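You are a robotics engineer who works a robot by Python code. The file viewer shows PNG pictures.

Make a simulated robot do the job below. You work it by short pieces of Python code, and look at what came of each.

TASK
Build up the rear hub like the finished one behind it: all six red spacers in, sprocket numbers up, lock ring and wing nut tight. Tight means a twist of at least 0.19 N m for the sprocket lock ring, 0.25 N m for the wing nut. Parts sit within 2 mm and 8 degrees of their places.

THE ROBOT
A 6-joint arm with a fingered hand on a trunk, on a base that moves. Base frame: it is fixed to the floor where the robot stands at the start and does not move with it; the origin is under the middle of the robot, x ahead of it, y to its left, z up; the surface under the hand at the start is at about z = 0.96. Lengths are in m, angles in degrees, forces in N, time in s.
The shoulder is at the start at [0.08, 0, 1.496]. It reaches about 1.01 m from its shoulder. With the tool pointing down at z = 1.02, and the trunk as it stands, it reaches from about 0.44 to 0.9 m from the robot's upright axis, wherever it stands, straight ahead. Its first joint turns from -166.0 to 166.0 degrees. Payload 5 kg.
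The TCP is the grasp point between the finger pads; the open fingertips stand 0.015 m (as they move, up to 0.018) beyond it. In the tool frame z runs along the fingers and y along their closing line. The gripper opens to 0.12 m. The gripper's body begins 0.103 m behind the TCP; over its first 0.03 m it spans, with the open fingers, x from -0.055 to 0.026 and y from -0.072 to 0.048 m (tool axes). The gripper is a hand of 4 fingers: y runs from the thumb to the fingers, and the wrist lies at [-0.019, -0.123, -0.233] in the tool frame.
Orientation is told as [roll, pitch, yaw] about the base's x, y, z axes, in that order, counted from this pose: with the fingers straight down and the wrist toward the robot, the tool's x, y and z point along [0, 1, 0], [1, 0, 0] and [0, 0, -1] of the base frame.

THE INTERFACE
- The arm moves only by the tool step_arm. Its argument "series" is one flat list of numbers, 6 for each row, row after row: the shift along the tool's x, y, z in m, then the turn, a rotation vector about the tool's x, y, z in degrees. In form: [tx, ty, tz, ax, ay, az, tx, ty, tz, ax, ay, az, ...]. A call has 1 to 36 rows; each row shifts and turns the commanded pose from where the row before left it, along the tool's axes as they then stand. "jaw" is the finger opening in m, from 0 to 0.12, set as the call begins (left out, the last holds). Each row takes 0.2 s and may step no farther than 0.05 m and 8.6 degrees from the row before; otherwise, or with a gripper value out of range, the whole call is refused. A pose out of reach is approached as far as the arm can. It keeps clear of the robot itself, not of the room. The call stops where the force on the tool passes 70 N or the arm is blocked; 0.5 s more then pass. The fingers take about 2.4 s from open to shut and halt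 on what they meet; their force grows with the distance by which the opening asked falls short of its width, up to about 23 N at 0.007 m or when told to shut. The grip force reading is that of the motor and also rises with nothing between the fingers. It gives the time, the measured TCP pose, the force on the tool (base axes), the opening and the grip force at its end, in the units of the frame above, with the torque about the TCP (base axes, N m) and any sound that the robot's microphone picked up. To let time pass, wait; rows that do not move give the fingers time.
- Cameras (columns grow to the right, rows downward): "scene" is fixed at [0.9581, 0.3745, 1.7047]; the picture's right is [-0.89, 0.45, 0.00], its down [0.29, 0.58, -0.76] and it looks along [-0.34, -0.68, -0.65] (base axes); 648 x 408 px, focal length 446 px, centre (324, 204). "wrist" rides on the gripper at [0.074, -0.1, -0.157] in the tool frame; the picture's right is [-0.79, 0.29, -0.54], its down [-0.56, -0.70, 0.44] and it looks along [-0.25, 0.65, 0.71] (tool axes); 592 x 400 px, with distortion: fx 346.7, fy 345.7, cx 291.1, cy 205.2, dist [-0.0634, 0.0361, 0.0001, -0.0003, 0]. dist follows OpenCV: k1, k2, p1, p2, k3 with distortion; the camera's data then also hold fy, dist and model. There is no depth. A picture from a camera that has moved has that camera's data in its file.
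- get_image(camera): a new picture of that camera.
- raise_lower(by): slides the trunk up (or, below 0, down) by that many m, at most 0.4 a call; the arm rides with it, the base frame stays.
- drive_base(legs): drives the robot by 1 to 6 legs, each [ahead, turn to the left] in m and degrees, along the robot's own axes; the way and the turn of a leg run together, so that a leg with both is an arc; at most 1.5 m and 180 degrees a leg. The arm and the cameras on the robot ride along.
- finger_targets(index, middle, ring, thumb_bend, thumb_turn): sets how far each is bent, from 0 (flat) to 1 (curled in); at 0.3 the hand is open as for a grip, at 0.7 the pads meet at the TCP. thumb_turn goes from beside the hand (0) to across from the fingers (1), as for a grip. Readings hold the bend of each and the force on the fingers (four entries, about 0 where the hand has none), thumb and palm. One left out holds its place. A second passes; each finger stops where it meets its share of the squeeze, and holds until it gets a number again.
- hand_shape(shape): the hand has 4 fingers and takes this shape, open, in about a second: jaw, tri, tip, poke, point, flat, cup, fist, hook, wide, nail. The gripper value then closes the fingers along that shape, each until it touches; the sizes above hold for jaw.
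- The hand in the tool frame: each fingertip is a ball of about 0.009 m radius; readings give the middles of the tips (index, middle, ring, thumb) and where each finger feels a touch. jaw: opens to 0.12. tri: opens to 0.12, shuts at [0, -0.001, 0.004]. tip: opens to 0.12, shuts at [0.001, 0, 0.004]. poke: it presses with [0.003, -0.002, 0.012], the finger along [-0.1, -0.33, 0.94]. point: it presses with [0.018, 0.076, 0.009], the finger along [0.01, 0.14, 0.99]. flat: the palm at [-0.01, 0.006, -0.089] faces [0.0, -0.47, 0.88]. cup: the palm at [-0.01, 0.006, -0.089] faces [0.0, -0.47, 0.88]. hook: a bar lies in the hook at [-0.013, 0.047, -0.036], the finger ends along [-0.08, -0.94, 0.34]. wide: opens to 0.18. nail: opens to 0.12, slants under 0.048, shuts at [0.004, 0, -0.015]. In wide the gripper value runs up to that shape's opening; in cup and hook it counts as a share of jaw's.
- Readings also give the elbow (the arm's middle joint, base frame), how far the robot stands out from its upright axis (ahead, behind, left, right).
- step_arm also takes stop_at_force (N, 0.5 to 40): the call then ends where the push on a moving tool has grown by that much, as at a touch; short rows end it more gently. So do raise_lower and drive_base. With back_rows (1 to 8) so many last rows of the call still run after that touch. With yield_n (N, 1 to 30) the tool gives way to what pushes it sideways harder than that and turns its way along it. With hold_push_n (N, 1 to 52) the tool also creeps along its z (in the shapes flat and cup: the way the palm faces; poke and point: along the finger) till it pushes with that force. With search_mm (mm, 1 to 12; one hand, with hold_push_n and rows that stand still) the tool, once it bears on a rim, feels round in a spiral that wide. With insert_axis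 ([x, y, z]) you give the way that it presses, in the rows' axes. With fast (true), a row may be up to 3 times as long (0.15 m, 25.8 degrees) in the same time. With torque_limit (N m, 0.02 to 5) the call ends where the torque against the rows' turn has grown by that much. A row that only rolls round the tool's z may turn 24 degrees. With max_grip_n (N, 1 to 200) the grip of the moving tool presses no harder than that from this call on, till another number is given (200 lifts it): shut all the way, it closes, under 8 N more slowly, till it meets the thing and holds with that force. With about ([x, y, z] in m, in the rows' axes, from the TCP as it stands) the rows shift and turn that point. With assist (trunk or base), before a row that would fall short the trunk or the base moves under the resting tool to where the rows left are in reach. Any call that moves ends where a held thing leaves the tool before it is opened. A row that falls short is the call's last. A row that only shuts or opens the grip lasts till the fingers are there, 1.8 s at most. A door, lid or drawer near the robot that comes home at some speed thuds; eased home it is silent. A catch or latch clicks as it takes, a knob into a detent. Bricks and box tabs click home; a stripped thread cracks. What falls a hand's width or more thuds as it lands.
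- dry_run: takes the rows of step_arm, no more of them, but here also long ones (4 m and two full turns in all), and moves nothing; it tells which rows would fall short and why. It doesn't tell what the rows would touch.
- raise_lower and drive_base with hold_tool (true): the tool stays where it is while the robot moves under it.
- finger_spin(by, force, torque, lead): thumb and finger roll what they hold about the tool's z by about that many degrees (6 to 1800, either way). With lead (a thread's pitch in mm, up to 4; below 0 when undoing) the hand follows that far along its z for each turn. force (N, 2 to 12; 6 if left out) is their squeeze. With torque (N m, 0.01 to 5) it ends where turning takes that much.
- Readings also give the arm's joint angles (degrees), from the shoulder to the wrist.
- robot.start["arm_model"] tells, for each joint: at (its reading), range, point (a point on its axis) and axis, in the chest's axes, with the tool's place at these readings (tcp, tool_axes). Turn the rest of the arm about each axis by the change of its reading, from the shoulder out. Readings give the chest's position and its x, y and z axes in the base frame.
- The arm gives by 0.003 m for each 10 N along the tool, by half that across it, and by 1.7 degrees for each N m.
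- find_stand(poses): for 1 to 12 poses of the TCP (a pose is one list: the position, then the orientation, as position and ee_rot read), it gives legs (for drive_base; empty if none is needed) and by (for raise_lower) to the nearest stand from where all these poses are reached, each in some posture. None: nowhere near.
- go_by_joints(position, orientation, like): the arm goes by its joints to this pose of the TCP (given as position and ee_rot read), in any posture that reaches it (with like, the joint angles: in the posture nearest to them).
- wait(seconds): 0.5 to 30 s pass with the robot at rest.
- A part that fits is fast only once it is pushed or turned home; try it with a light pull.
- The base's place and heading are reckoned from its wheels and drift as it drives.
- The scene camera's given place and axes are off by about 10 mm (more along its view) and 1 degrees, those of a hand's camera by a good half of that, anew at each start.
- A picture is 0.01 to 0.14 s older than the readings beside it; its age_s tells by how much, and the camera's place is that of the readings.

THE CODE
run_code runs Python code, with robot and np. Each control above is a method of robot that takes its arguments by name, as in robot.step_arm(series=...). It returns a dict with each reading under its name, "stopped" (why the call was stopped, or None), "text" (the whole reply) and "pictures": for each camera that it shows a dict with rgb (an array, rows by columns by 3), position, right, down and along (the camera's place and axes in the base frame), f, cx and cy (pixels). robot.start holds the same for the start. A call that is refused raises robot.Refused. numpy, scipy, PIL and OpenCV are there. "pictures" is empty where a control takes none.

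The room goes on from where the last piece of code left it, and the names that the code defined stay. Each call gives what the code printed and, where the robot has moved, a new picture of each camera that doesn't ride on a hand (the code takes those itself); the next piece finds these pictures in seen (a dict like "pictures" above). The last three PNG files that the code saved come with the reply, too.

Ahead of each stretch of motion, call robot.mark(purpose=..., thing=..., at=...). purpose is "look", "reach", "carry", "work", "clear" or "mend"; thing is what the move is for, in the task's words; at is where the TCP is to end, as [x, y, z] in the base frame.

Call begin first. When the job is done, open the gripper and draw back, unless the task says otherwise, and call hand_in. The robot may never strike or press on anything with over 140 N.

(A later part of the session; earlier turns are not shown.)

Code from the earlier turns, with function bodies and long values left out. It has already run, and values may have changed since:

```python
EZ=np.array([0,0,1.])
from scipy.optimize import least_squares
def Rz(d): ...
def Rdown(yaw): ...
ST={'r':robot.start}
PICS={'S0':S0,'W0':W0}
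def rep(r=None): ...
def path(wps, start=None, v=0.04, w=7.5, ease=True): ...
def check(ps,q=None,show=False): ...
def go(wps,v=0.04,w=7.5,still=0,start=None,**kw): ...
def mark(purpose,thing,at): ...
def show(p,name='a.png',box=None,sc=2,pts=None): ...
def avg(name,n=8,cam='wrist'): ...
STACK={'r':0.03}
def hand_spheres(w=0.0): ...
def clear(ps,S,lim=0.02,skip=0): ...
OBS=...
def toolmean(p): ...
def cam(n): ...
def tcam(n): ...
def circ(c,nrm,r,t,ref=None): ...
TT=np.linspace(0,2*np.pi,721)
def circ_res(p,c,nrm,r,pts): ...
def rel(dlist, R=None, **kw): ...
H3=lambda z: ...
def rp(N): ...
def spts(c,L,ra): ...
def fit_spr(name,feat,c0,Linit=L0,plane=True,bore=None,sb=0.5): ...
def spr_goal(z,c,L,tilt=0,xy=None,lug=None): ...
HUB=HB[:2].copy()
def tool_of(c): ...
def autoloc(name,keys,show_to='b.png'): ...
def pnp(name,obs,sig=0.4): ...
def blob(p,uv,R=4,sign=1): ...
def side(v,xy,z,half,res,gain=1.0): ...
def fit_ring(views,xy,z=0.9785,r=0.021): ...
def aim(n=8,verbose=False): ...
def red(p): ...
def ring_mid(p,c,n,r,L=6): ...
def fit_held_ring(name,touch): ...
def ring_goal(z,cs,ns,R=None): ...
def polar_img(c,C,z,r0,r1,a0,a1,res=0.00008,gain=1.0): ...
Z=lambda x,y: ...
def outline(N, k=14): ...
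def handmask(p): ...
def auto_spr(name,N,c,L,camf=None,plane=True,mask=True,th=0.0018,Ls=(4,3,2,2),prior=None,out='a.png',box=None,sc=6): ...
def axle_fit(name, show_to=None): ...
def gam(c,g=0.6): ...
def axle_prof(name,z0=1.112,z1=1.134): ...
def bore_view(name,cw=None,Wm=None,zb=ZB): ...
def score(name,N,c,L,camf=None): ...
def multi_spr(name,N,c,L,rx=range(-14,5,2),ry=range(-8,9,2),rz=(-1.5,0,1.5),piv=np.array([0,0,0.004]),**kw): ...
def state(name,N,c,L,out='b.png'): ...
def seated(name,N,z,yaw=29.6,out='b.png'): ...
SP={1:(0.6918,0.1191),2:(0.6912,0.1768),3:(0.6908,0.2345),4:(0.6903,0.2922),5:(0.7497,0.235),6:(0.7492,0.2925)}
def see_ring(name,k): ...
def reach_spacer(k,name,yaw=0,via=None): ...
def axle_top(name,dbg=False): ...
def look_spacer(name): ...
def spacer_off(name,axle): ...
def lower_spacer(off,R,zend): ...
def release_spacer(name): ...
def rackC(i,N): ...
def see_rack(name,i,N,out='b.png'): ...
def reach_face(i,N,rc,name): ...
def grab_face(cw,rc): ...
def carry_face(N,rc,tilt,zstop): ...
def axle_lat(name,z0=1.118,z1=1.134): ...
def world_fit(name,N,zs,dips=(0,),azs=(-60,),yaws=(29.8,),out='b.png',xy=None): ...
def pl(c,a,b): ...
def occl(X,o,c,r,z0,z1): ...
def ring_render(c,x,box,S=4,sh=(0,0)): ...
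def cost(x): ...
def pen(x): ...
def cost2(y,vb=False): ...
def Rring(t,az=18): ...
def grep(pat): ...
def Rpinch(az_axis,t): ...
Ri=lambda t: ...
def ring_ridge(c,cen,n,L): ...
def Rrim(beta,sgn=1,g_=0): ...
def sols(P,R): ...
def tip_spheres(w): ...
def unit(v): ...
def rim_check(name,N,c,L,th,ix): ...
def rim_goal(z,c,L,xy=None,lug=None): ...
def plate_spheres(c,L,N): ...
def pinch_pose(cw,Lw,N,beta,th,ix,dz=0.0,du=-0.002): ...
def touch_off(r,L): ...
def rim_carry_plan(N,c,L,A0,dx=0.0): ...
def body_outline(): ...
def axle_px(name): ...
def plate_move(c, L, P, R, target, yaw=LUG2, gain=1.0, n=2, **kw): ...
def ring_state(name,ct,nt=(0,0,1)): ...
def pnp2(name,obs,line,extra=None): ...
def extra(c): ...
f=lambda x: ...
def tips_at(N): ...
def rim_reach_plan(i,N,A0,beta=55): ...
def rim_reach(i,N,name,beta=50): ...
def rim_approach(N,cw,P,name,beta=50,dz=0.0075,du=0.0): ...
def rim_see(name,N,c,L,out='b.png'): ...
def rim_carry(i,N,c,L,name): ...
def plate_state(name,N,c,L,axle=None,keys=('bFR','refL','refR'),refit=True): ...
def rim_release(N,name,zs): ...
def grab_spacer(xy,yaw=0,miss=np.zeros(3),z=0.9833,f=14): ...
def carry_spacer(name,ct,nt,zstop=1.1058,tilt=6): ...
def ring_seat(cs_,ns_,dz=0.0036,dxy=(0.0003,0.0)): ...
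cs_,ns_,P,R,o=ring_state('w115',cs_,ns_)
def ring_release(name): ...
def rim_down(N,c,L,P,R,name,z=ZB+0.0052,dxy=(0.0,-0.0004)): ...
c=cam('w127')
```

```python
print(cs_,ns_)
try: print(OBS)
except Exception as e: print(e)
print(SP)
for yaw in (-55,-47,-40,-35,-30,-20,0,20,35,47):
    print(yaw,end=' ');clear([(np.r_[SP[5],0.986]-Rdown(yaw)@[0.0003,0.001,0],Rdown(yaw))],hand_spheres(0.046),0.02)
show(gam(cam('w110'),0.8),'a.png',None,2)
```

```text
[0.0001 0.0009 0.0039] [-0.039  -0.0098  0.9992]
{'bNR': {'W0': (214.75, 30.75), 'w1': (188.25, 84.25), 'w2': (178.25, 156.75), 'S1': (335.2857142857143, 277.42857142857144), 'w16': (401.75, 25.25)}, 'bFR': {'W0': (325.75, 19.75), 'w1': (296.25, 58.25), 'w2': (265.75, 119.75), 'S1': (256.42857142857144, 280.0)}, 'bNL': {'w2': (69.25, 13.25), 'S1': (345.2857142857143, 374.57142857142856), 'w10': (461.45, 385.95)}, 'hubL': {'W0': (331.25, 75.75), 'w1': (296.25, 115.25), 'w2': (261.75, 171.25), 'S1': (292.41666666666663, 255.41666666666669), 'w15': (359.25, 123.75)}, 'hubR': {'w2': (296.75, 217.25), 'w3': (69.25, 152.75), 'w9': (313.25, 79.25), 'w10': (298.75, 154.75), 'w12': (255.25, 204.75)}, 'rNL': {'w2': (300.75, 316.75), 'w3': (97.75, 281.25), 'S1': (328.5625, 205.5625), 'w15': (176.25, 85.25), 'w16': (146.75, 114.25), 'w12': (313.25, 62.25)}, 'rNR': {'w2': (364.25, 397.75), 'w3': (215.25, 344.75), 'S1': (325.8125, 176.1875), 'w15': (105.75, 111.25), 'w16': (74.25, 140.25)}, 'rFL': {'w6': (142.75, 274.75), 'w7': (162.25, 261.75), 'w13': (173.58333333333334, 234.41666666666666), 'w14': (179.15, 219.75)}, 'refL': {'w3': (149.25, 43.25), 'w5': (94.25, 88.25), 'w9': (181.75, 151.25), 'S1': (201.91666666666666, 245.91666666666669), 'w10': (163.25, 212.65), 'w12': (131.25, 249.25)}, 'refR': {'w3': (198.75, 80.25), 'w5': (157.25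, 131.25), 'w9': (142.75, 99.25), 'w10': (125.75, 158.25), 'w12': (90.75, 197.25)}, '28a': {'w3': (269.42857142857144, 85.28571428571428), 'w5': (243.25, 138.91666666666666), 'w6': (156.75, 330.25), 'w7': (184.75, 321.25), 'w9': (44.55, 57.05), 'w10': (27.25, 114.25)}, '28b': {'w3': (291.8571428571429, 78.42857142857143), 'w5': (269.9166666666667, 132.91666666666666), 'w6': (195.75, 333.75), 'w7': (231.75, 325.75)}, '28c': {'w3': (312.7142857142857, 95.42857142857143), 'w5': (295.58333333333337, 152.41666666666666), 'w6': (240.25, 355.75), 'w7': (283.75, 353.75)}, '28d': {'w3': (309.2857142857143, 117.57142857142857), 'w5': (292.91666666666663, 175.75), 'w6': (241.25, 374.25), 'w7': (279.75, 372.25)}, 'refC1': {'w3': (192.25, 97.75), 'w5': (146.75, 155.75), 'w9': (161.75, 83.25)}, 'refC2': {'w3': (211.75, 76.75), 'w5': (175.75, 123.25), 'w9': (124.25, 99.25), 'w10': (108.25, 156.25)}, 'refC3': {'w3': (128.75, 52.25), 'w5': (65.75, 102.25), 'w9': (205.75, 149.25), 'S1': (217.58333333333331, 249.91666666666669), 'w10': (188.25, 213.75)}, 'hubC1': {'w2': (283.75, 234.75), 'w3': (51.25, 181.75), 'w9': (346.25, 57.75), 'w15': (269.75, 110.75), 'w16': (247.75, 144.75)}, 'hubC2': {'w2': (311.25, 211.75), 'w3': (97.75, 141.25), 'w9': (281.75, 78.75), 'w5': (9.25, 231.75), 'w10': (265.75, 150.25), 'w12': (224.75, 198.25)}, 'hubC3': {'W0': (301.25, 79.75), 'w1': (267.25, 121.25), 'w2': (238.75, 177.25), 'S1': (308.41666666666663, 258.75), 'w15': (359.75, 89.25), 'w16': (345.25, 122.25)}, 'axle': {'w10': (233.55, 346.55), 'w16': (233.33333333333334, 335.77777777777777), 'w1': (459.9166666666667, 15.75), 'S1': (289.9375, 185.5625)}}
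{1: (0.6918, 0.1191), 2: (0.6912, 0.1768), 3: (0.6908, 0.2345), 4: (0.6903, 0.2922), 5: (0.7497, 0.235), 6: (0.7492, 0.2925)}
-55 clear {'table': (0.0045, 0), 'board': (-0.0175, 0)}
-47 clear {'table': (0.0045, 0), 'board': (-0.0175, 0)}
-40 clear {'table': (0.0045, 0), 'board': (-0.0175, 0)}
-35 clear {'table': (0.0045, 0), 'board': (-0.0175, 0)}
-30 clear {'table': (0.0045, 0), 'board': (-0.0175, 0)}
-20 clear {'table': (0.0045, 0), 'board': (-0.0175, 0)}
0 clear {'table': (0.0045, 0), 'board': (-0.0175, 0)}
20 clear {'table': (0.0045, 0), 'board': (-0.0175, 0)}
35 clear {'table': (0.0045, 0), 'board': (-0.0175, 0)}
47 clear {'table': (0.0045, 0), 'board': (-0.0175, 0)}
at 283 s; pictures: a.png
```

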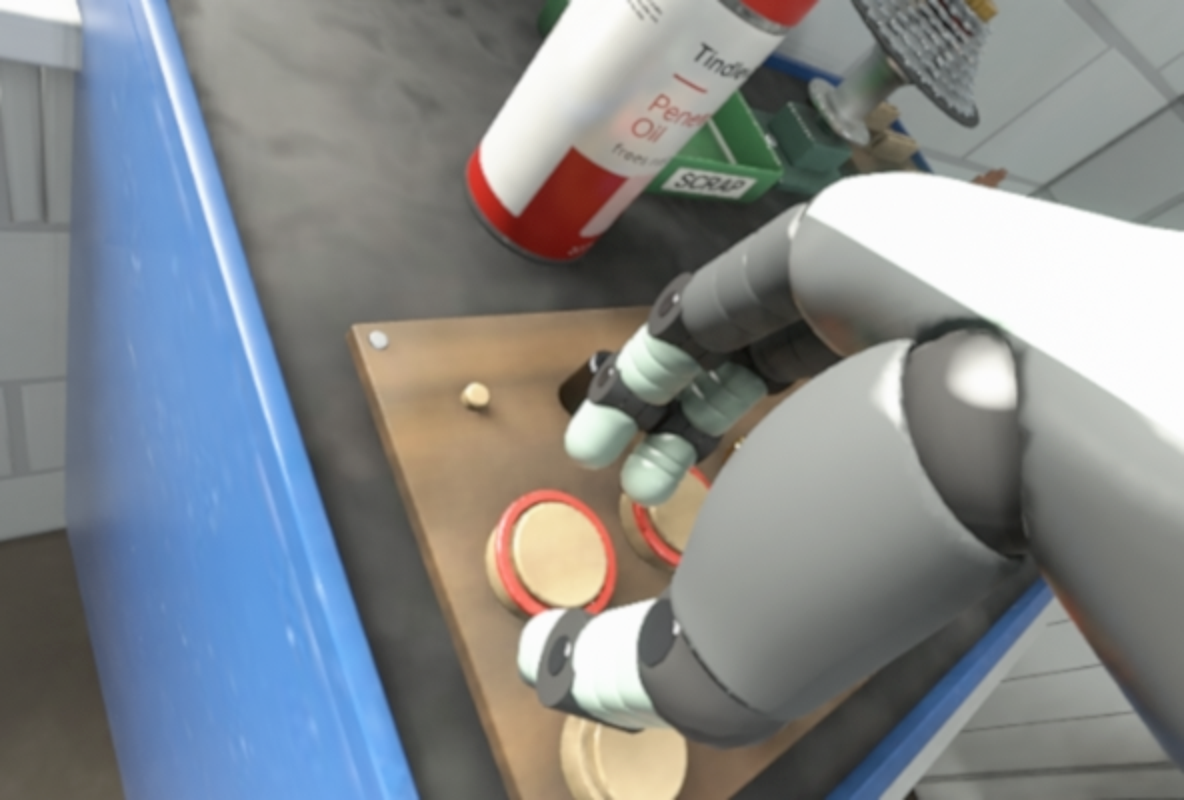

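```python
BI={'lock':(0.7495,0.177,0.0197,0.981),'washer':(0.750,0.119,0.011,0.982),'cap':(0.803,0.205,0.008,0.985),'sleeve':(0.804,0.243,0.008,0.994),'wing':(0.809,0.137,0.012,0.995),'wingA':(0.809,0.157,0.007,1.0),'wingB':(0.809,0.117,0.007,1.0),'peg':(0.809,0.293,0.006,0.98)}
for k in (1,2,3,4,6): BI['p%d'%k]=(*SP[k],0.021,0.982)
def bclear(ps,S,skip=(),lim=0.015):
    best={}
    for k,(P,R) in enumerate(ps):
        X=P+S[:,:3]@R.T
        for n,(x,y,r,zt) in BI.items():
            if n in skip: continue
            dr=np.hypot(X[:,0]-x,X[:,1]-y)-r;dz=X[:,2]-zt
            d=np.where((dr>0)&(dz>0),np.hypot(dr,dz),np.maximum(dr,dz))-S[:,3]
            if d.min()<best.get(n,(9,))[0]: best[n]=(round(float(d.min())*1000,1),k)
    print({n:v for n,v in best.items() if v[0]<lim*1000})
for yaw in (-47,-40,-35,-30,-25,-20,0,20,30,35,40,47):
    print(yaw,end=' ');bclear([(np.r_[SP[5],0.9864]-Rdown(yaw)@[0.0003,0.001,0],Rdown(yaw))],hand_spheres(0.046))
A0=aim()
for yaw in (-40,-35,35,40):
    e=(np.r_[SP[5],0.9864],Rdown(yaw));print(yaw);check(path([(np.r_[SP[5],1.03],Rdown(yaw)),e],A0))
```

```text
-47 {'lock': (1.5, 0), 'cap': (8.6, 0), 'p3': (12.2, 0), 'p6': (8.8, 0)}
-40 {'lock': (4.7, 0), 'cap': (9.2, 0), 'sleeve': (12.1, 0), 'p3': (8.3, 0), 'p6': (12.8, 0)}
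-35 {'lock': (7.2, 0), 'cap': (10.3, 0), 'sleeve': (8.8, 0), 'p3': (5.6, 0)}
-30 {'lock': (9.9, 0), 'cap': (12.0, 0), 'sleeve': (5.8, 0), 'p3': (3.1, 0)}
-25 {'lock': (12.7, 0), 'cap': (10.6, 0), 'sleeve': (3.0, 0), 'p3': (0.7, 0)}
-20 {'cap': (9.4, 0), 'sleeve': (0.7, 0), 'p3': (-1.3, 0)}
0 {'cap': (10.7, 0), 'sleeve': (-0.2, 0), 'p3': (-5.4, 0)}
20 {'sleeve': (-1.0, 0), 'p3': (-1.3, 0), 'p6': (13.6, 0)}
30 {'sleeve': (-1.0, 0), 'p3': (3.1, 0), 'p6': (7.9, 0)}
35 {'sleeve': (0.4, 0), 'p3': (5.6, 0), 'p6': (5.2, 0)}
40 {'lock': (14.1, 0), 'sleeve': (2.5, 0), 'p3': (8.3, 0), 'p6': (2.6, 0)}
47 {'lock': (10.2, 0), 'sleeve': (6.3, 0), 'p3': (12.2, 0), 'p6': (-0.6, 0)}
-40
rows 11 margin [129.  76.  17. 128.  10. 104.] err 0.0 maxstep [8. 1. 5. 6. 4. 6.] end [-35.  11.  95. -36. -94.  68.]
-35
rows 11 margin [130.  75.  17. 130.  11. 108.] err 0.0 maxstep [8. 1. 4. 6. 4. 5.] end [-34.  10.  97. -34. -91.  64.]
35
rows 11 margin [147.  70.  17. 152.  13. 150.] err 0.0 maxstep [5. 1. 5. 4. 5. 8.] end [-15.   4. 103.  12. -73. -20.]
40
rows 12 margin [148.  71.  17. 148.  13. 146.] err 0.0 maxstep [5. 1. 4. 4. 5. 8.] end [-14.   5. 102.  16. -74. -26.]
at 283 s; pictures: scene
```

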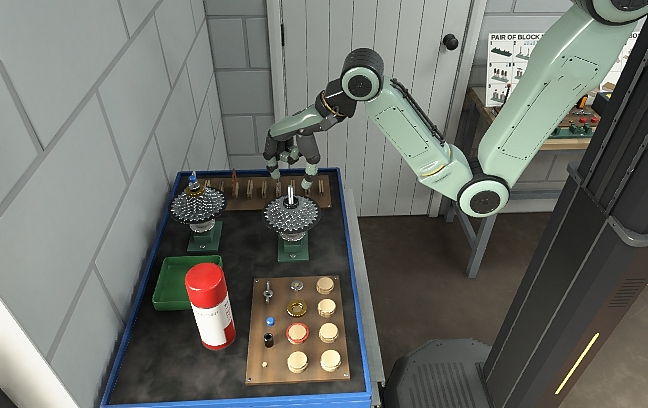

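```python
mark('reach','red spacer',[*SP[5],0.986])
ST['r']=robot.hand_shape(shape='tri')
xy,P,R,end=reach_spacer(5,'w128',-37)
show(gam(cam('w128'),0.85),'b.png',None,2)
```

```text
clear {'hub': (0.0106, 0)}
rows 9 margin [130.  75.  18. 129.   8. 108.] err 0.0 maxstep [6. 1. 6. 4. 5. 6.] end [-34.  11.  98. -35. -95.  64.]
t 286.7 P [0.7471 0.2357 1.0025] rpy [  0.   -0.1 -37.2] F [-0.8  0.4  0.1] T [0.018 0.008 0.02 ] w 0.0457 gf 0.0 ff [0.0, 0.0, 0.0, 0.1, 0.0, 0.0] q [-34.7, 10.6, 0.0, 98.2, -35.1, -94.4, 64.6] stop None 
aim miss [-0.0006 -0.0009 -0.001 ]
ring seen off [ 0.0018 -0.0025] 82
at 287 s; pictures: scene, a.png, b.png
```

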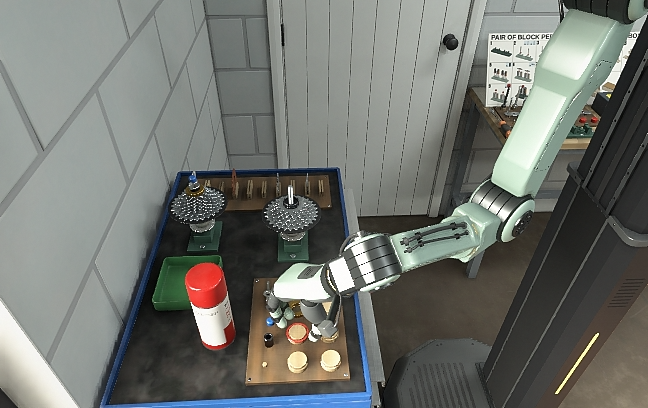

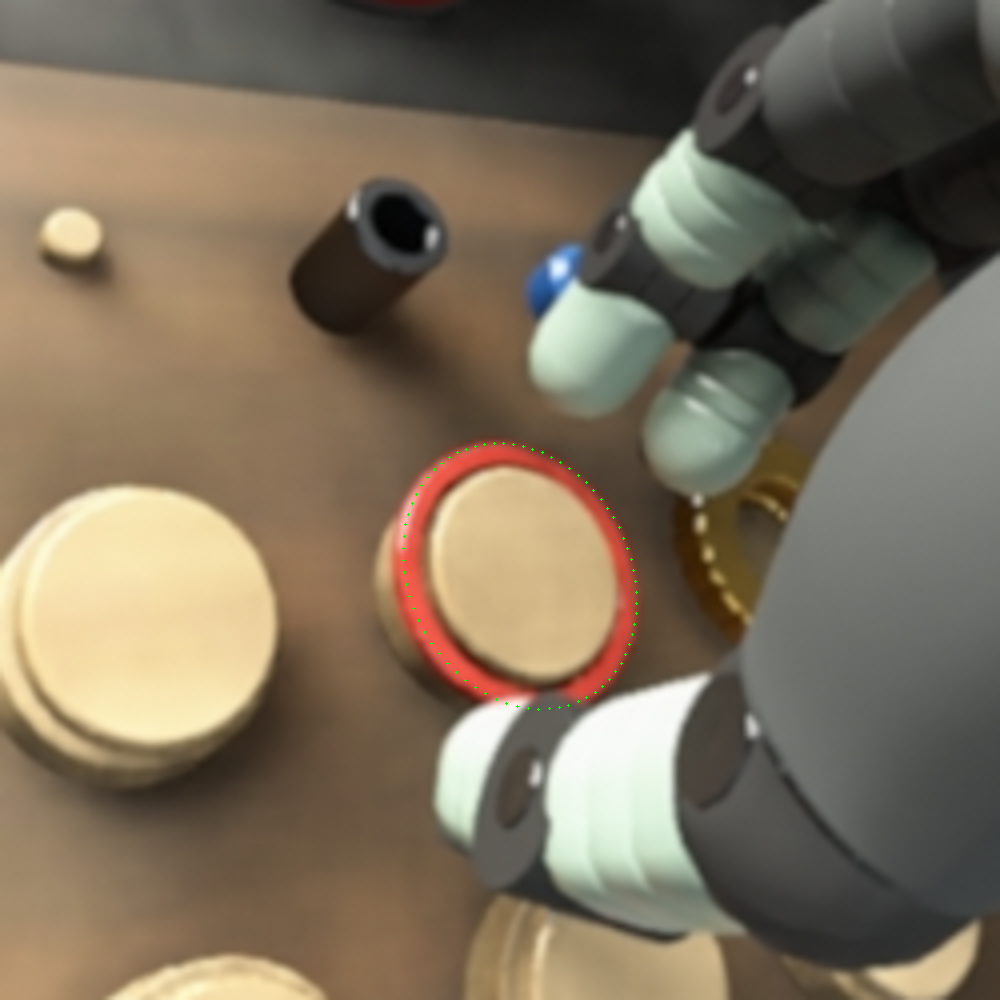

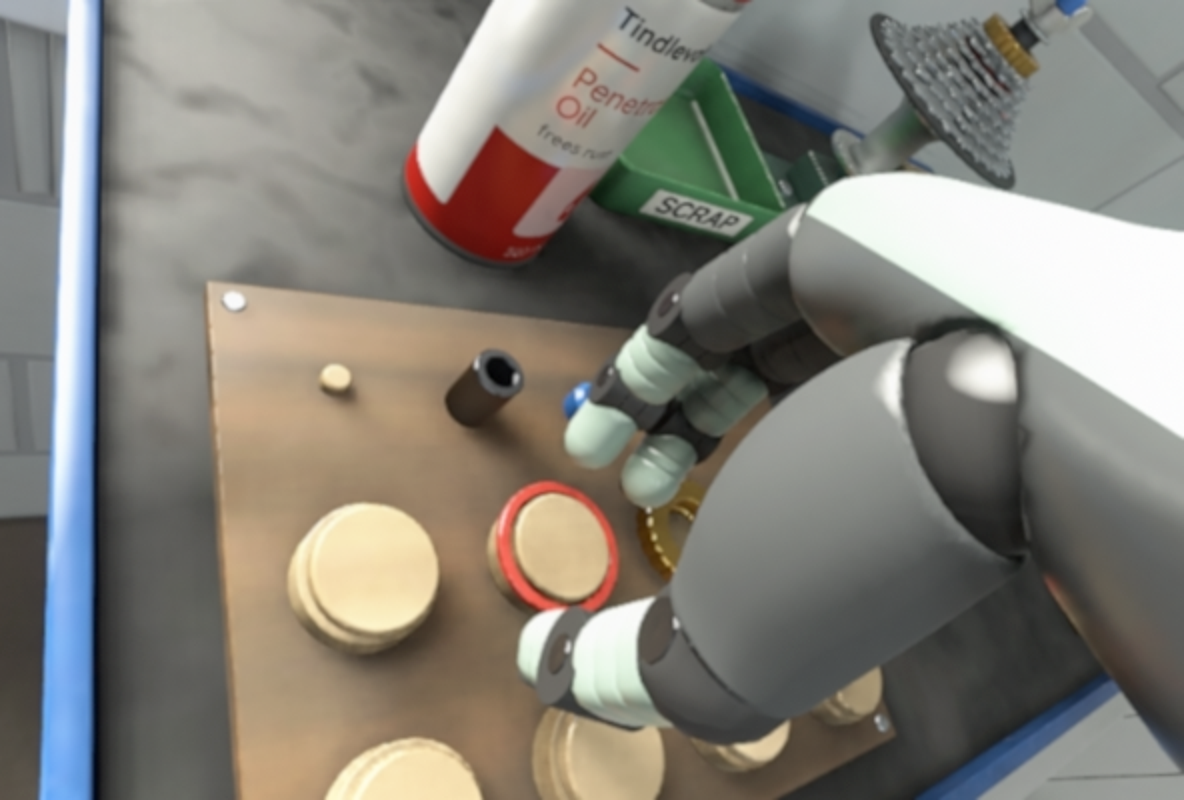

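```python
def ring3(name,k):
    c=cam(name);x=np.r_[SP[k],0.9795]
    for it in range(4):
        pts=ring_mid(c,x,EZ,0.0194,L=8 if it==0 else 6)
        x=least_squares(lambda y:circ_res(c,y,EZ,0.0194,pts),x,x_scale=0.001,loss='soft_l1',f_scale=0.5).x
    P,R=toolmean(PICS[name]);print(name,'ring',x,'off',((x[:2]-SP[k])*1000).round(1),'tcp',P,'tool',R.T@(x-P),len(pts));return x
for n,k in (('w128',5),('w110',6),('w90',4)):
    try: ring3(n,k);see_ring(n,k)
    except Exception as e: print(n,e)
```

```text
w128 ring [0.7509 0.2342 0.9819] off [ 1.2 -0.8] tcp [0.7473 0.2351 1.003 ] tool [0.0014 0.0033 0.0211] 82
ring seen off [ 0.0018 -0.0025] 82
w110 ring [0.7508 0.2926 0.9808] off [1.6 0.1] tcp [0.7495 0.294  1.0042] tool [-0.      0.0019  0.0234] 78
ring seen off [ 0.0018 -0.0009] 78
numpy/_core/fromnumeric.py:3860: RuntimeWarning: Mean of empty slice.
  return _methods._mean(a, axis=axis, dtype=dtype,
numpy/_core/_methods.py:144: RuntimeWarning: invalid value encountered in scalar divide
  ret = ret.dtype.type(ret / rcount)
w90 operands could not be broadcast together with shapes (0,1) (1,720,2)
at 287 s; pictures: none, as the robot has not moved
```

```python
xy=np.array([0.7511,0.2337]);A0=aim();yaw=-37
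tg=(np.r_[xy,0.9875]-Rdown(yaw)@[0.0003,0.001,0]-0.35*(P-end[0])*[1,1,0],Rdown(yaw))
r=go([tg],v=0.008,w=4,start=A0,still=1)
p=avg('w129',6);x=ring3('w129',5)
show(gam(cam('w129'),0.9),'a.png',(200,170,380,350),5,pts=circ(x,EZ,0.0194,TT[::10]))
```

```text
rows 4 margin [129.  76.  49. 129.  21. 107.] err 0.0 maxstep [0. 0. 1. 0. 1. 0.] end [-34.  10.  96. -35. -92.  65.]
t 287.9 P [0.7495 0.2326 0.9872] rpy [  0.   -0.1 -37.2] F [-0.2  0.  -0.3] T [-0.014 -0.017  0.01 ] w 0.0457 gf 0.1 ff [0.1, 0.0, 0.1, 0.0, 0.0, 0.1] q [-34.1, 10.3, 0.0, 95.9, -34.8, -92.1, 65.6] stop None 
w129 ring [0.7505 0.2337 0.9806] off [ 0.8 -1.3] tcp [0.7507 0.2321 0.9867] tool [ 0.0012 -0.0011  0.0061] 78
at 288 s; pictures: scene, a.png
```

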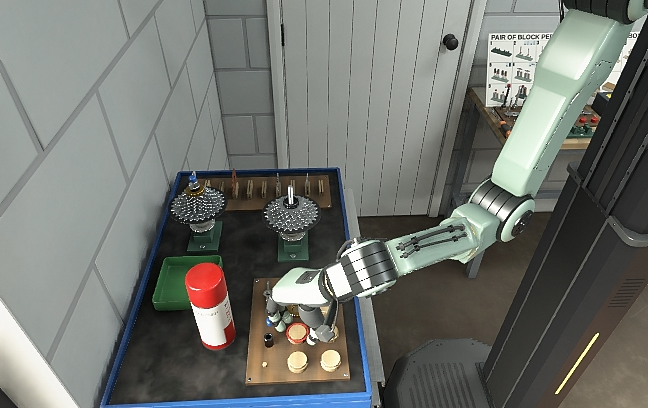

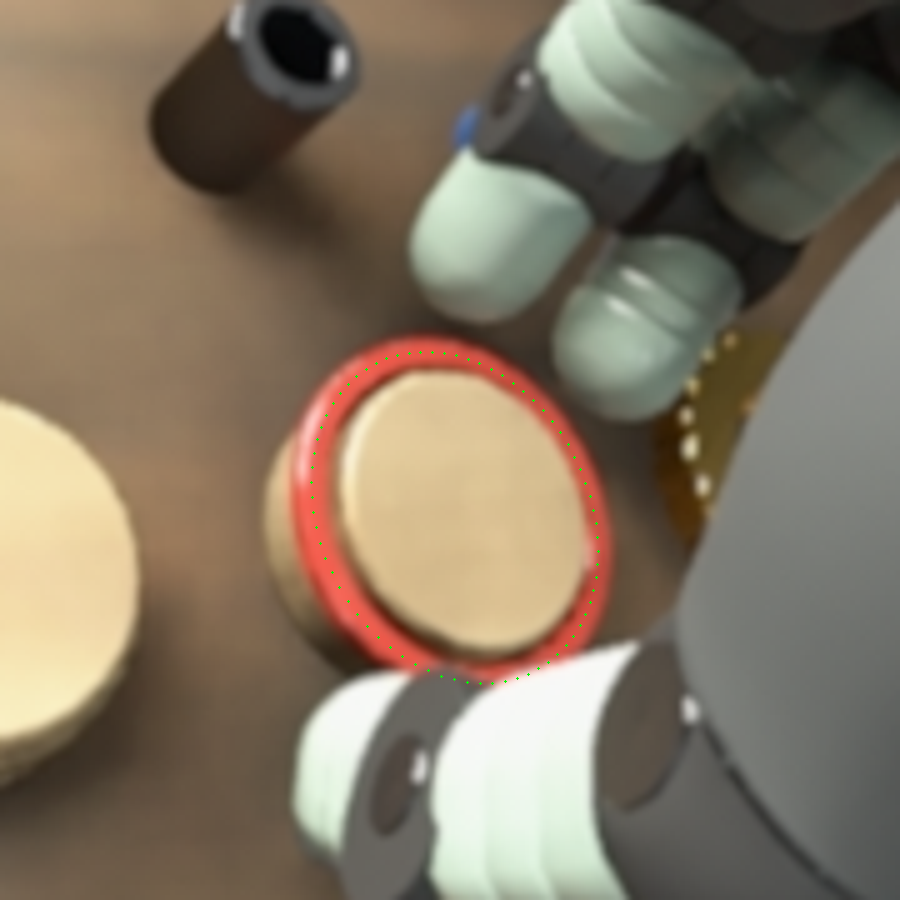

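```python
r=rep(robot.step_arm(series=[0.]*18,jaw=0.0,max_grip_n=12));print(r['fingertips'],r.get('touch'))
p=avg('w130',6);x=ring3('w130',5)
cs_,ns_=fit_held_ring('w130',r['touch'])
show(gam(cam('w130'),0.9),'a.png',(200,170,380,350),5,pts=circ(x,EZ,0.0194,TT[::10]))
```

```text
t 289.4 P [0.7506 0.2335 0.9892] rpy [  0.   -0.1 -37.2] F [-0.5 -0.1  1.4] T [0.014 0.017 0.01 ] w 0.0328 gf 8.2 ff [4.5, 2.9, 0.1, 0.0, 7.3, 0.0] q [-34.2, 10.4, 0.0, 96.0, -34.8, -92.2, 65.6] stop None 
[[0.0108, 0.0271, 0.0053], [-0.0118, 0.026, 0.0049], [-0.0332, -0.0081, -0.072], [0.0004, -0.0259, 0.0027]] [[0.0084, 0.0206, 0.0076], [-0.0091, 0.0206, 0.0081], None, [0.0005, -0.0193, 0.0081]]
w130 ring [0.7512 0.2348 0.9827] off [ 1.5 -0.2] tcp [0.7507 0.2333 0.9892] tool [ 0.0015 -0.0005  0.0066] 58
ring [0.0008 0.0009 0.0083] tilt [-1.3  0.1] 59 0.52 [-1.5  0.  -0.5 -0.5  1.4 -2.5]
at 289 s; pictures: scene, a.png
```

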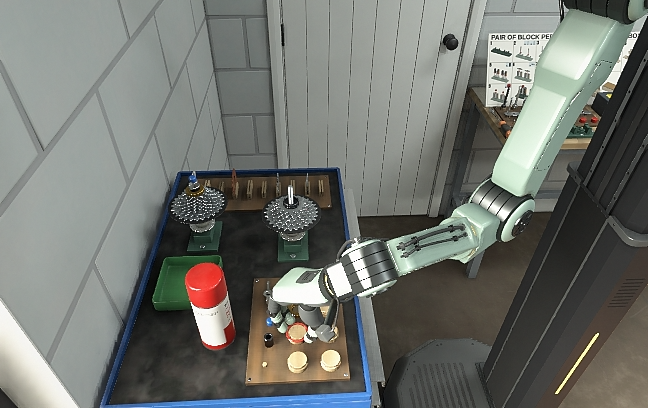

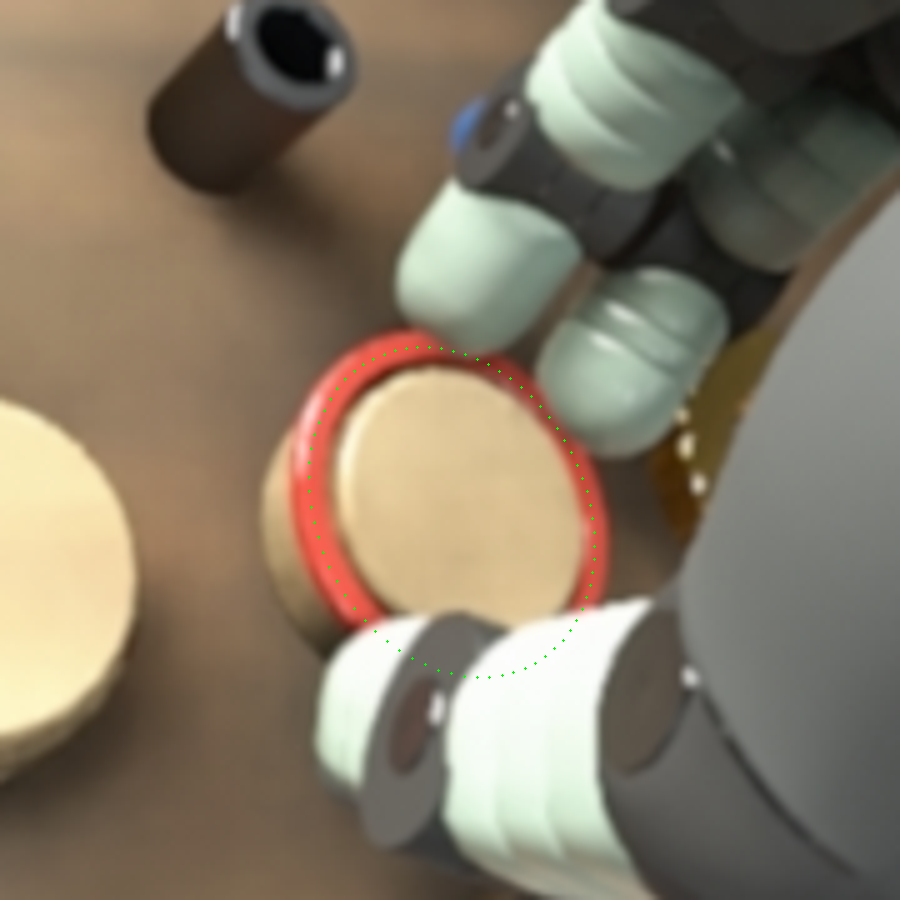

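```python
mark('carry','red spacer',np.r_[HUB,1.106])
r=rel([[0,0,0.002],[0,0,0.003],[0,0,0],[0,0,0]],aim()[1]);print(r['fingertips'],r.get('touch'))
p=avg('w131',6);x=ring3('w131',5)
cs_,ns_=fit_held_ring('w131',r['touch'])
show(gam(cam('w131'),0.9),'a.png',(200,170,380,350),5,pts=circ(x,EZ,0.0194,TT[::10]))
```

```text
t 290.7 P [0.7501 0.2345 0.9931] rpy [  0.1  -0.1 -37.2] F [-0.6  0.2  2.5] T [0.031 0.003 0.   ] w 0.029 gf 9.7 ff [2.2, 2.0, 0.0, 0.0, 3.7, 0.1] q [-34.2, 10.5, 0.0, 96.6, -34.8, -92.8, 65.2] stop None 
[[0.0114, 0.0197, 0.0039], [-0.0113, 0.0232, 0.0045], [-0.0332, -0.0058, -0.0756], [0.0005, -0.019, 0.0015]] [[0.0091, 0.0192, 0.0126], [-0.0057, 0.0204, 0.0127], None, [-0.002, -0.0194, 0.0117]]
w131 ring [0.7491 0.2366 0.9839] off [-0.6  1.6] tcp [0.75   0.2336 0.9934] tool [ 0.0018 -0.0025  0.0094] 32
ring [ 0.0006 -0.0002  0.0129] tilt [-1.   1.3] 33 0.37 [ 0.   0.7 -2.7 -0.5  0.2 -4. ]
at 291 s; pictures: scene, a.png
```

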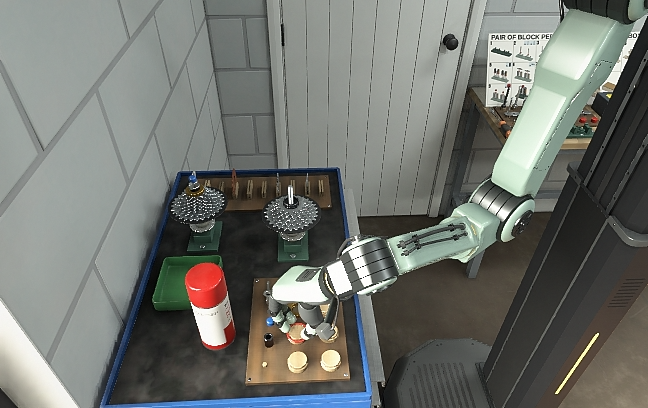

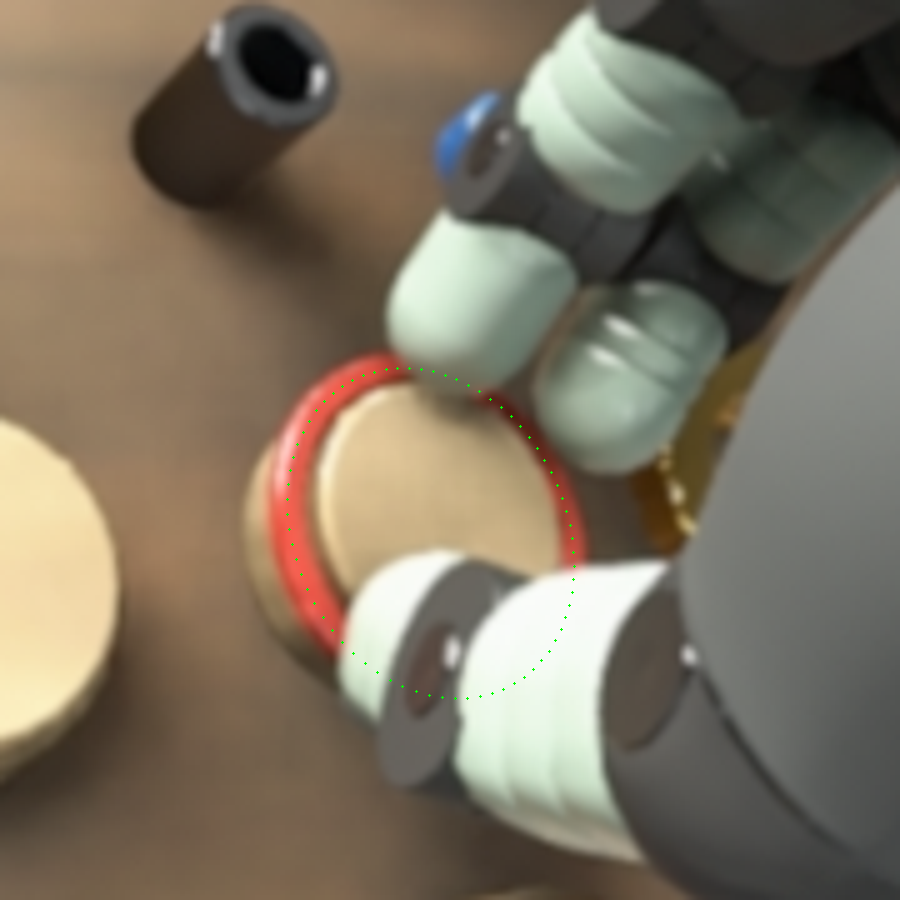

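```python
r=rel([[0,0,0.0015],[0,0,0.002],[0,0,0],[0,0,0]],aim()[1]);print(r['fingertips'],r.get('touch'))
p=avg('w132',6);x=ring3('w132',5)
show(gam(cam('w132'),0.9),'a.png',(200,170,380,350),5,pts=circ(x,EZ,0.0194,TT[::10]))
avg('Stmp',8,'scene');show(gam(cam('Stmp'),0.8),'b.png',(265,300,335,360),13)
```

```text
t 291.7 P [0.7517 0.234  0.9961] rpy [  0.   -0.1 -37.2] F [-0.5  0.6 -0.1] T [-0.014 -0.017  0.02 ] w 0.0253 gf 8.9 ff [0.6, 2.5, 0.0, 0.1, 3.3, 0.1] q [-34.2, 10.6, 0.0, 97.0, -34.9, -93.2, 64.9] stop None 
[[0.0114, 0.0197, 0.0039], [-0.0113, 0.0232, 0.0045], [-0.0323, -0.005, -0.0777], [0.0, -0.0178, 0.0032]] [[0.0065, 0.021, 0.0145], [-0.0045, 0.0197, 0.0146], None, [-0.0056, -0.0201, 0.0135]]
w132 ring [0.7503 0.2364 0.9847] off [0.6 1.4] tcp [0.751  0.2336 0.9959] tool [ 0.0018 -0.0022  0.0112] 42
at 292 s; pictures: scene, a.png, b.png
```

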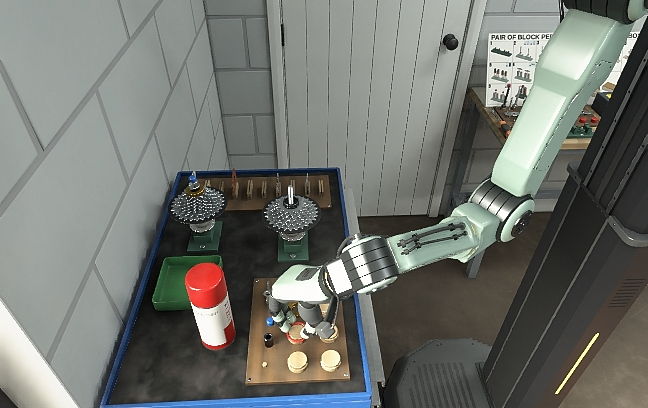

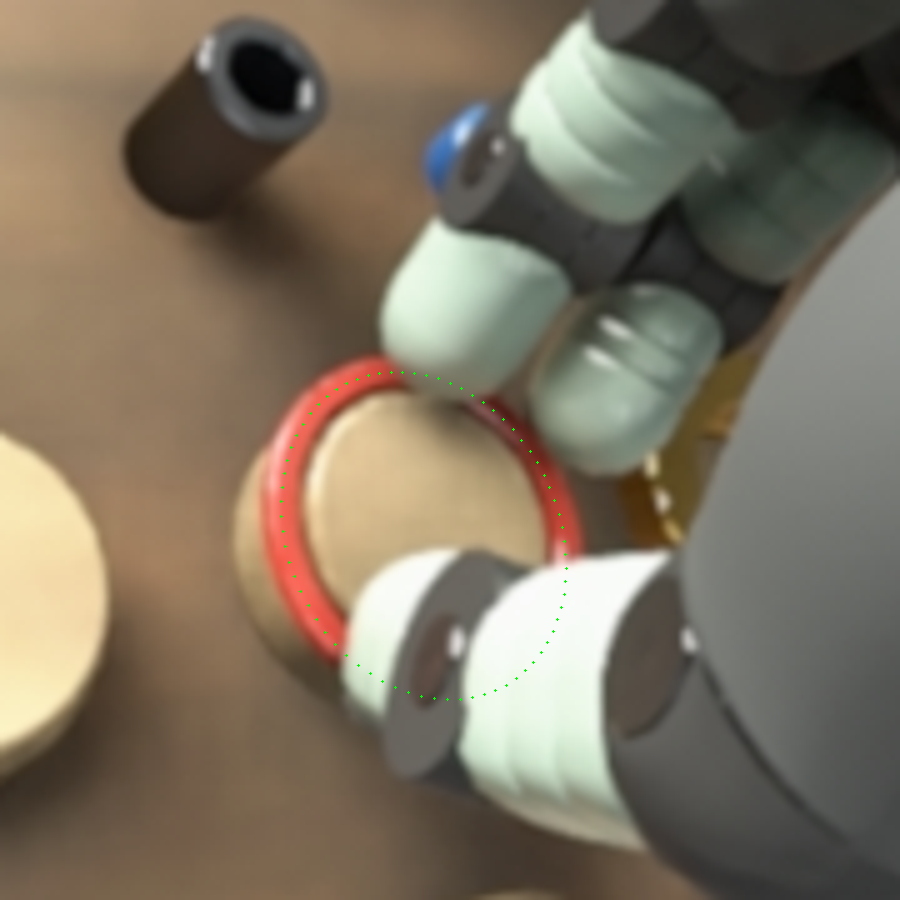

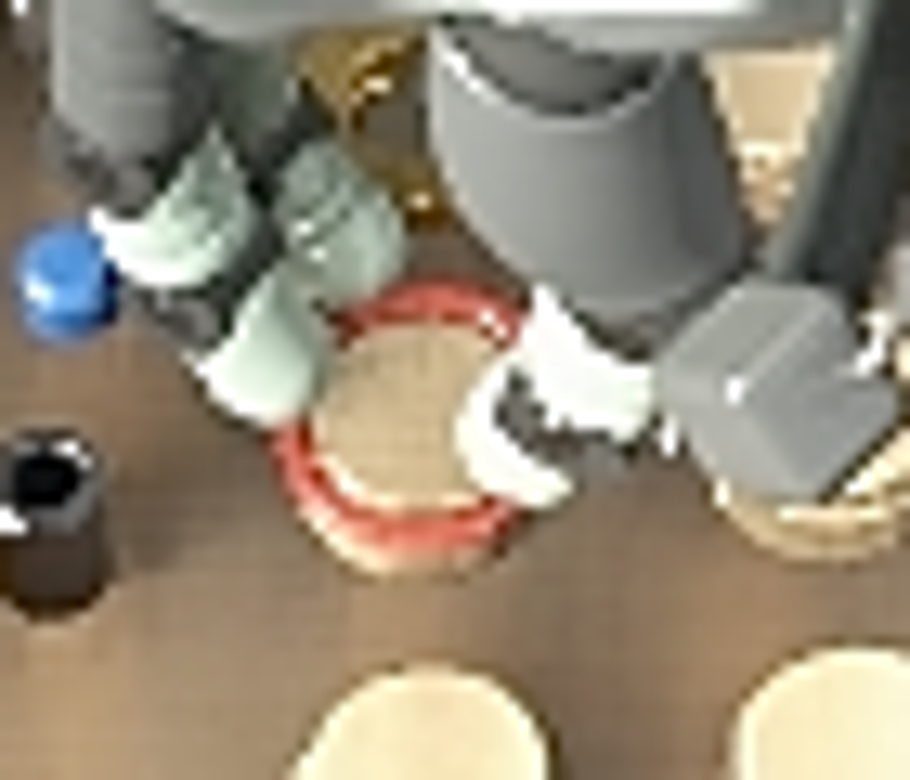

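```python
r=rep(robot.wait(seconds=2));print(r['fingertips'],r.get('touch'))
p=avg('w133',6);x=ring3('w133',5)
a=PICS['w132']['rgb'].astype(float);b=PICS['w133']['rgb'].astype(float)
D=np.clip(128+3*(b-a),0,255).astype(np.uint8)
show({'rgb':D},'b.png',(200,170,380,350),5)
show(gam(cam('w133'),0.9),'a.png',(200,170,380,350),5)
```

```text
t 293.7 P [0.7518 0.234  0.996 ] rpy [  0.   -0.1 -37.2] F [ 0.5  0.2 -0.5] T [0.   0.   0.02] w 0.0253 gf 8.6 ff [0.5, 2.5, 0.1, 0.0, 3.2, 0.1] q [-34.2, 10.6, 0.0, 97.0, -34.9, -93.2, 64.9] stop None 
[[0.0114, 0.0197, 0.0039], [-0.0113, 0.0232, 0.0045], [-0.0323, -0.005, -0.0777], [0.0, -0.0178, 0.0032]] [[0.0071, 0.0208, 0.0145], [-0.0052, 0.0194, 0.0141], None, [-0.005, -0.0198, 0.014]]
w133 ring [0.7504 0.2365 0.9848] off [0.7 1.5] tcp [0.7511 0.2337 0.9958] tool [ 0.0018 -0.0023  0.0111] 44
at 294 s; pictures: scene, b.png, a.png
```

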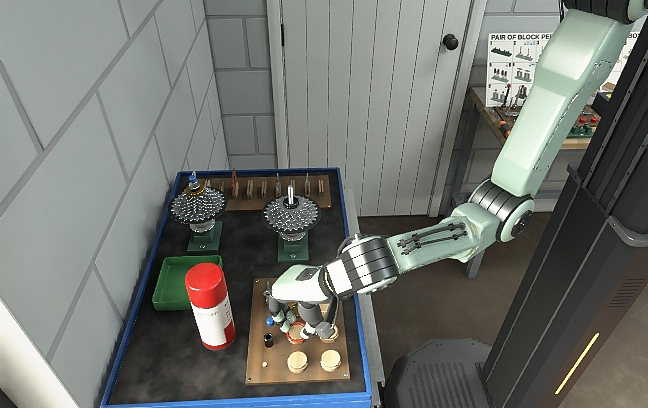

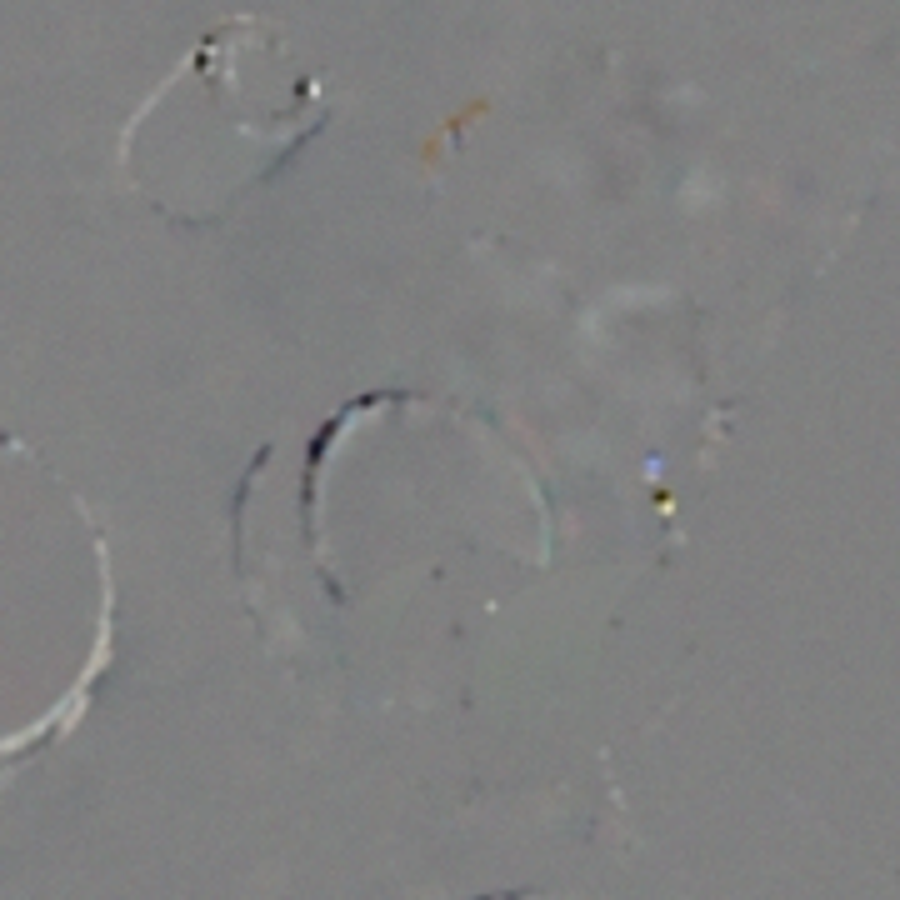

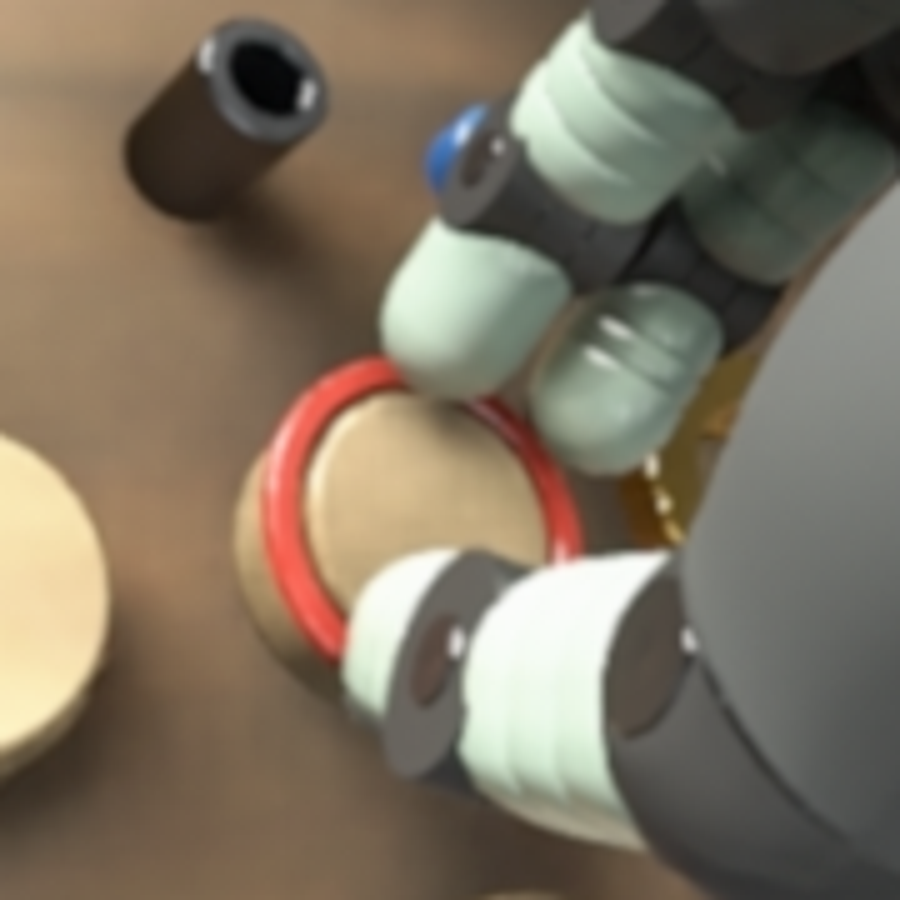

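```python
r=rel([[0,0,0.003],[0,0,0.005],[0,0,0.004],[0,0,0]],aim()[1]);print(r['fingertips'],r.get('touch'))
p=avg('w134',6);x=ring3('w134',5)
def fit_nail_ring(name,touch,z0=0.0138):
    p=tcam(name);T=np.array([t for t in touch if t is not None]);x=np.array([0.0006,0.0,z0,0,0])
    for it in range(3):
        pts=ring_mid(p,x[:3],[x[3],x[4],1],0.0194,L=8 if it==0 else 6)
        f=lambda x:np.r_[circ_res(p,x[:3],[x[3],x[4],1],0.0194,pts)/0.7,((T-x[:3])@np.array([x[3],x[4],1]))/0.001,(np.linalg.norm(T[:,:2]-x[:2],axis=1)-0.0212)/0.0006]
        s=least_squares(f,x,x_scale=[.001]*3+[.02]*2,loss='soft_l1');x=s.x
    print('ring',x[:3],'tilt',np.degrees(x[3:]).round(1),len(pts),np.std(s.fun[:-2*len(T)]).round(2),s.fun[-2*len(T):].round(1));return x[:3],unit([x[3],x[4],1])
cs_,ns_=fit_nail_ring('w134',r['touch'])
show(gam(tcam('w134'),0.9),'a.png',(200,170,380,350),5,pts=circ(cs_,ns_,0.0194,TT[::10]))
```

```text
t 294.6 P [0.7514 0.2338 1.0088] rpy [  0.1  -0.1 -37.2] F [ 0.4 -0.  -0.4] T [ 0.004 -0.009 -0.02 ] w 0.0253 gf 8.4 ff [0.5, 2.3, 0.0, 0.0, 3.2, 0.0] q [-34.2, 10.9, 0.0, 98.6, -35.0, -94.7, 63.8] stop None 
[[0.0114, 0.0197, 0.0039], [-0.0113, 0.0232, 0.0045], [-0.0323, -0.005, -0.0777], [0.0, -0.0178, 0.0032]] [[0.0066, 0.0207, 0.0138], [-0.005, 0.0202, 0.0144], None, [-0.0051, -0.0204, 0.0145]]
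w134 ring [0.7513 0.2353 0.9962] off [1.6 0.3] tcp [0.7518 0.2332 1.0087] tool [ 0.0014 -0.0017  0.0124] 50
ring [ 0.0007 -0.0002  0.0146] tilt [-1.4 -0. ] 51 0.44 [-0.9 -0.   0.1  0.9  0.  -0.4]
at 295 s; pictures: scene, a.png
```

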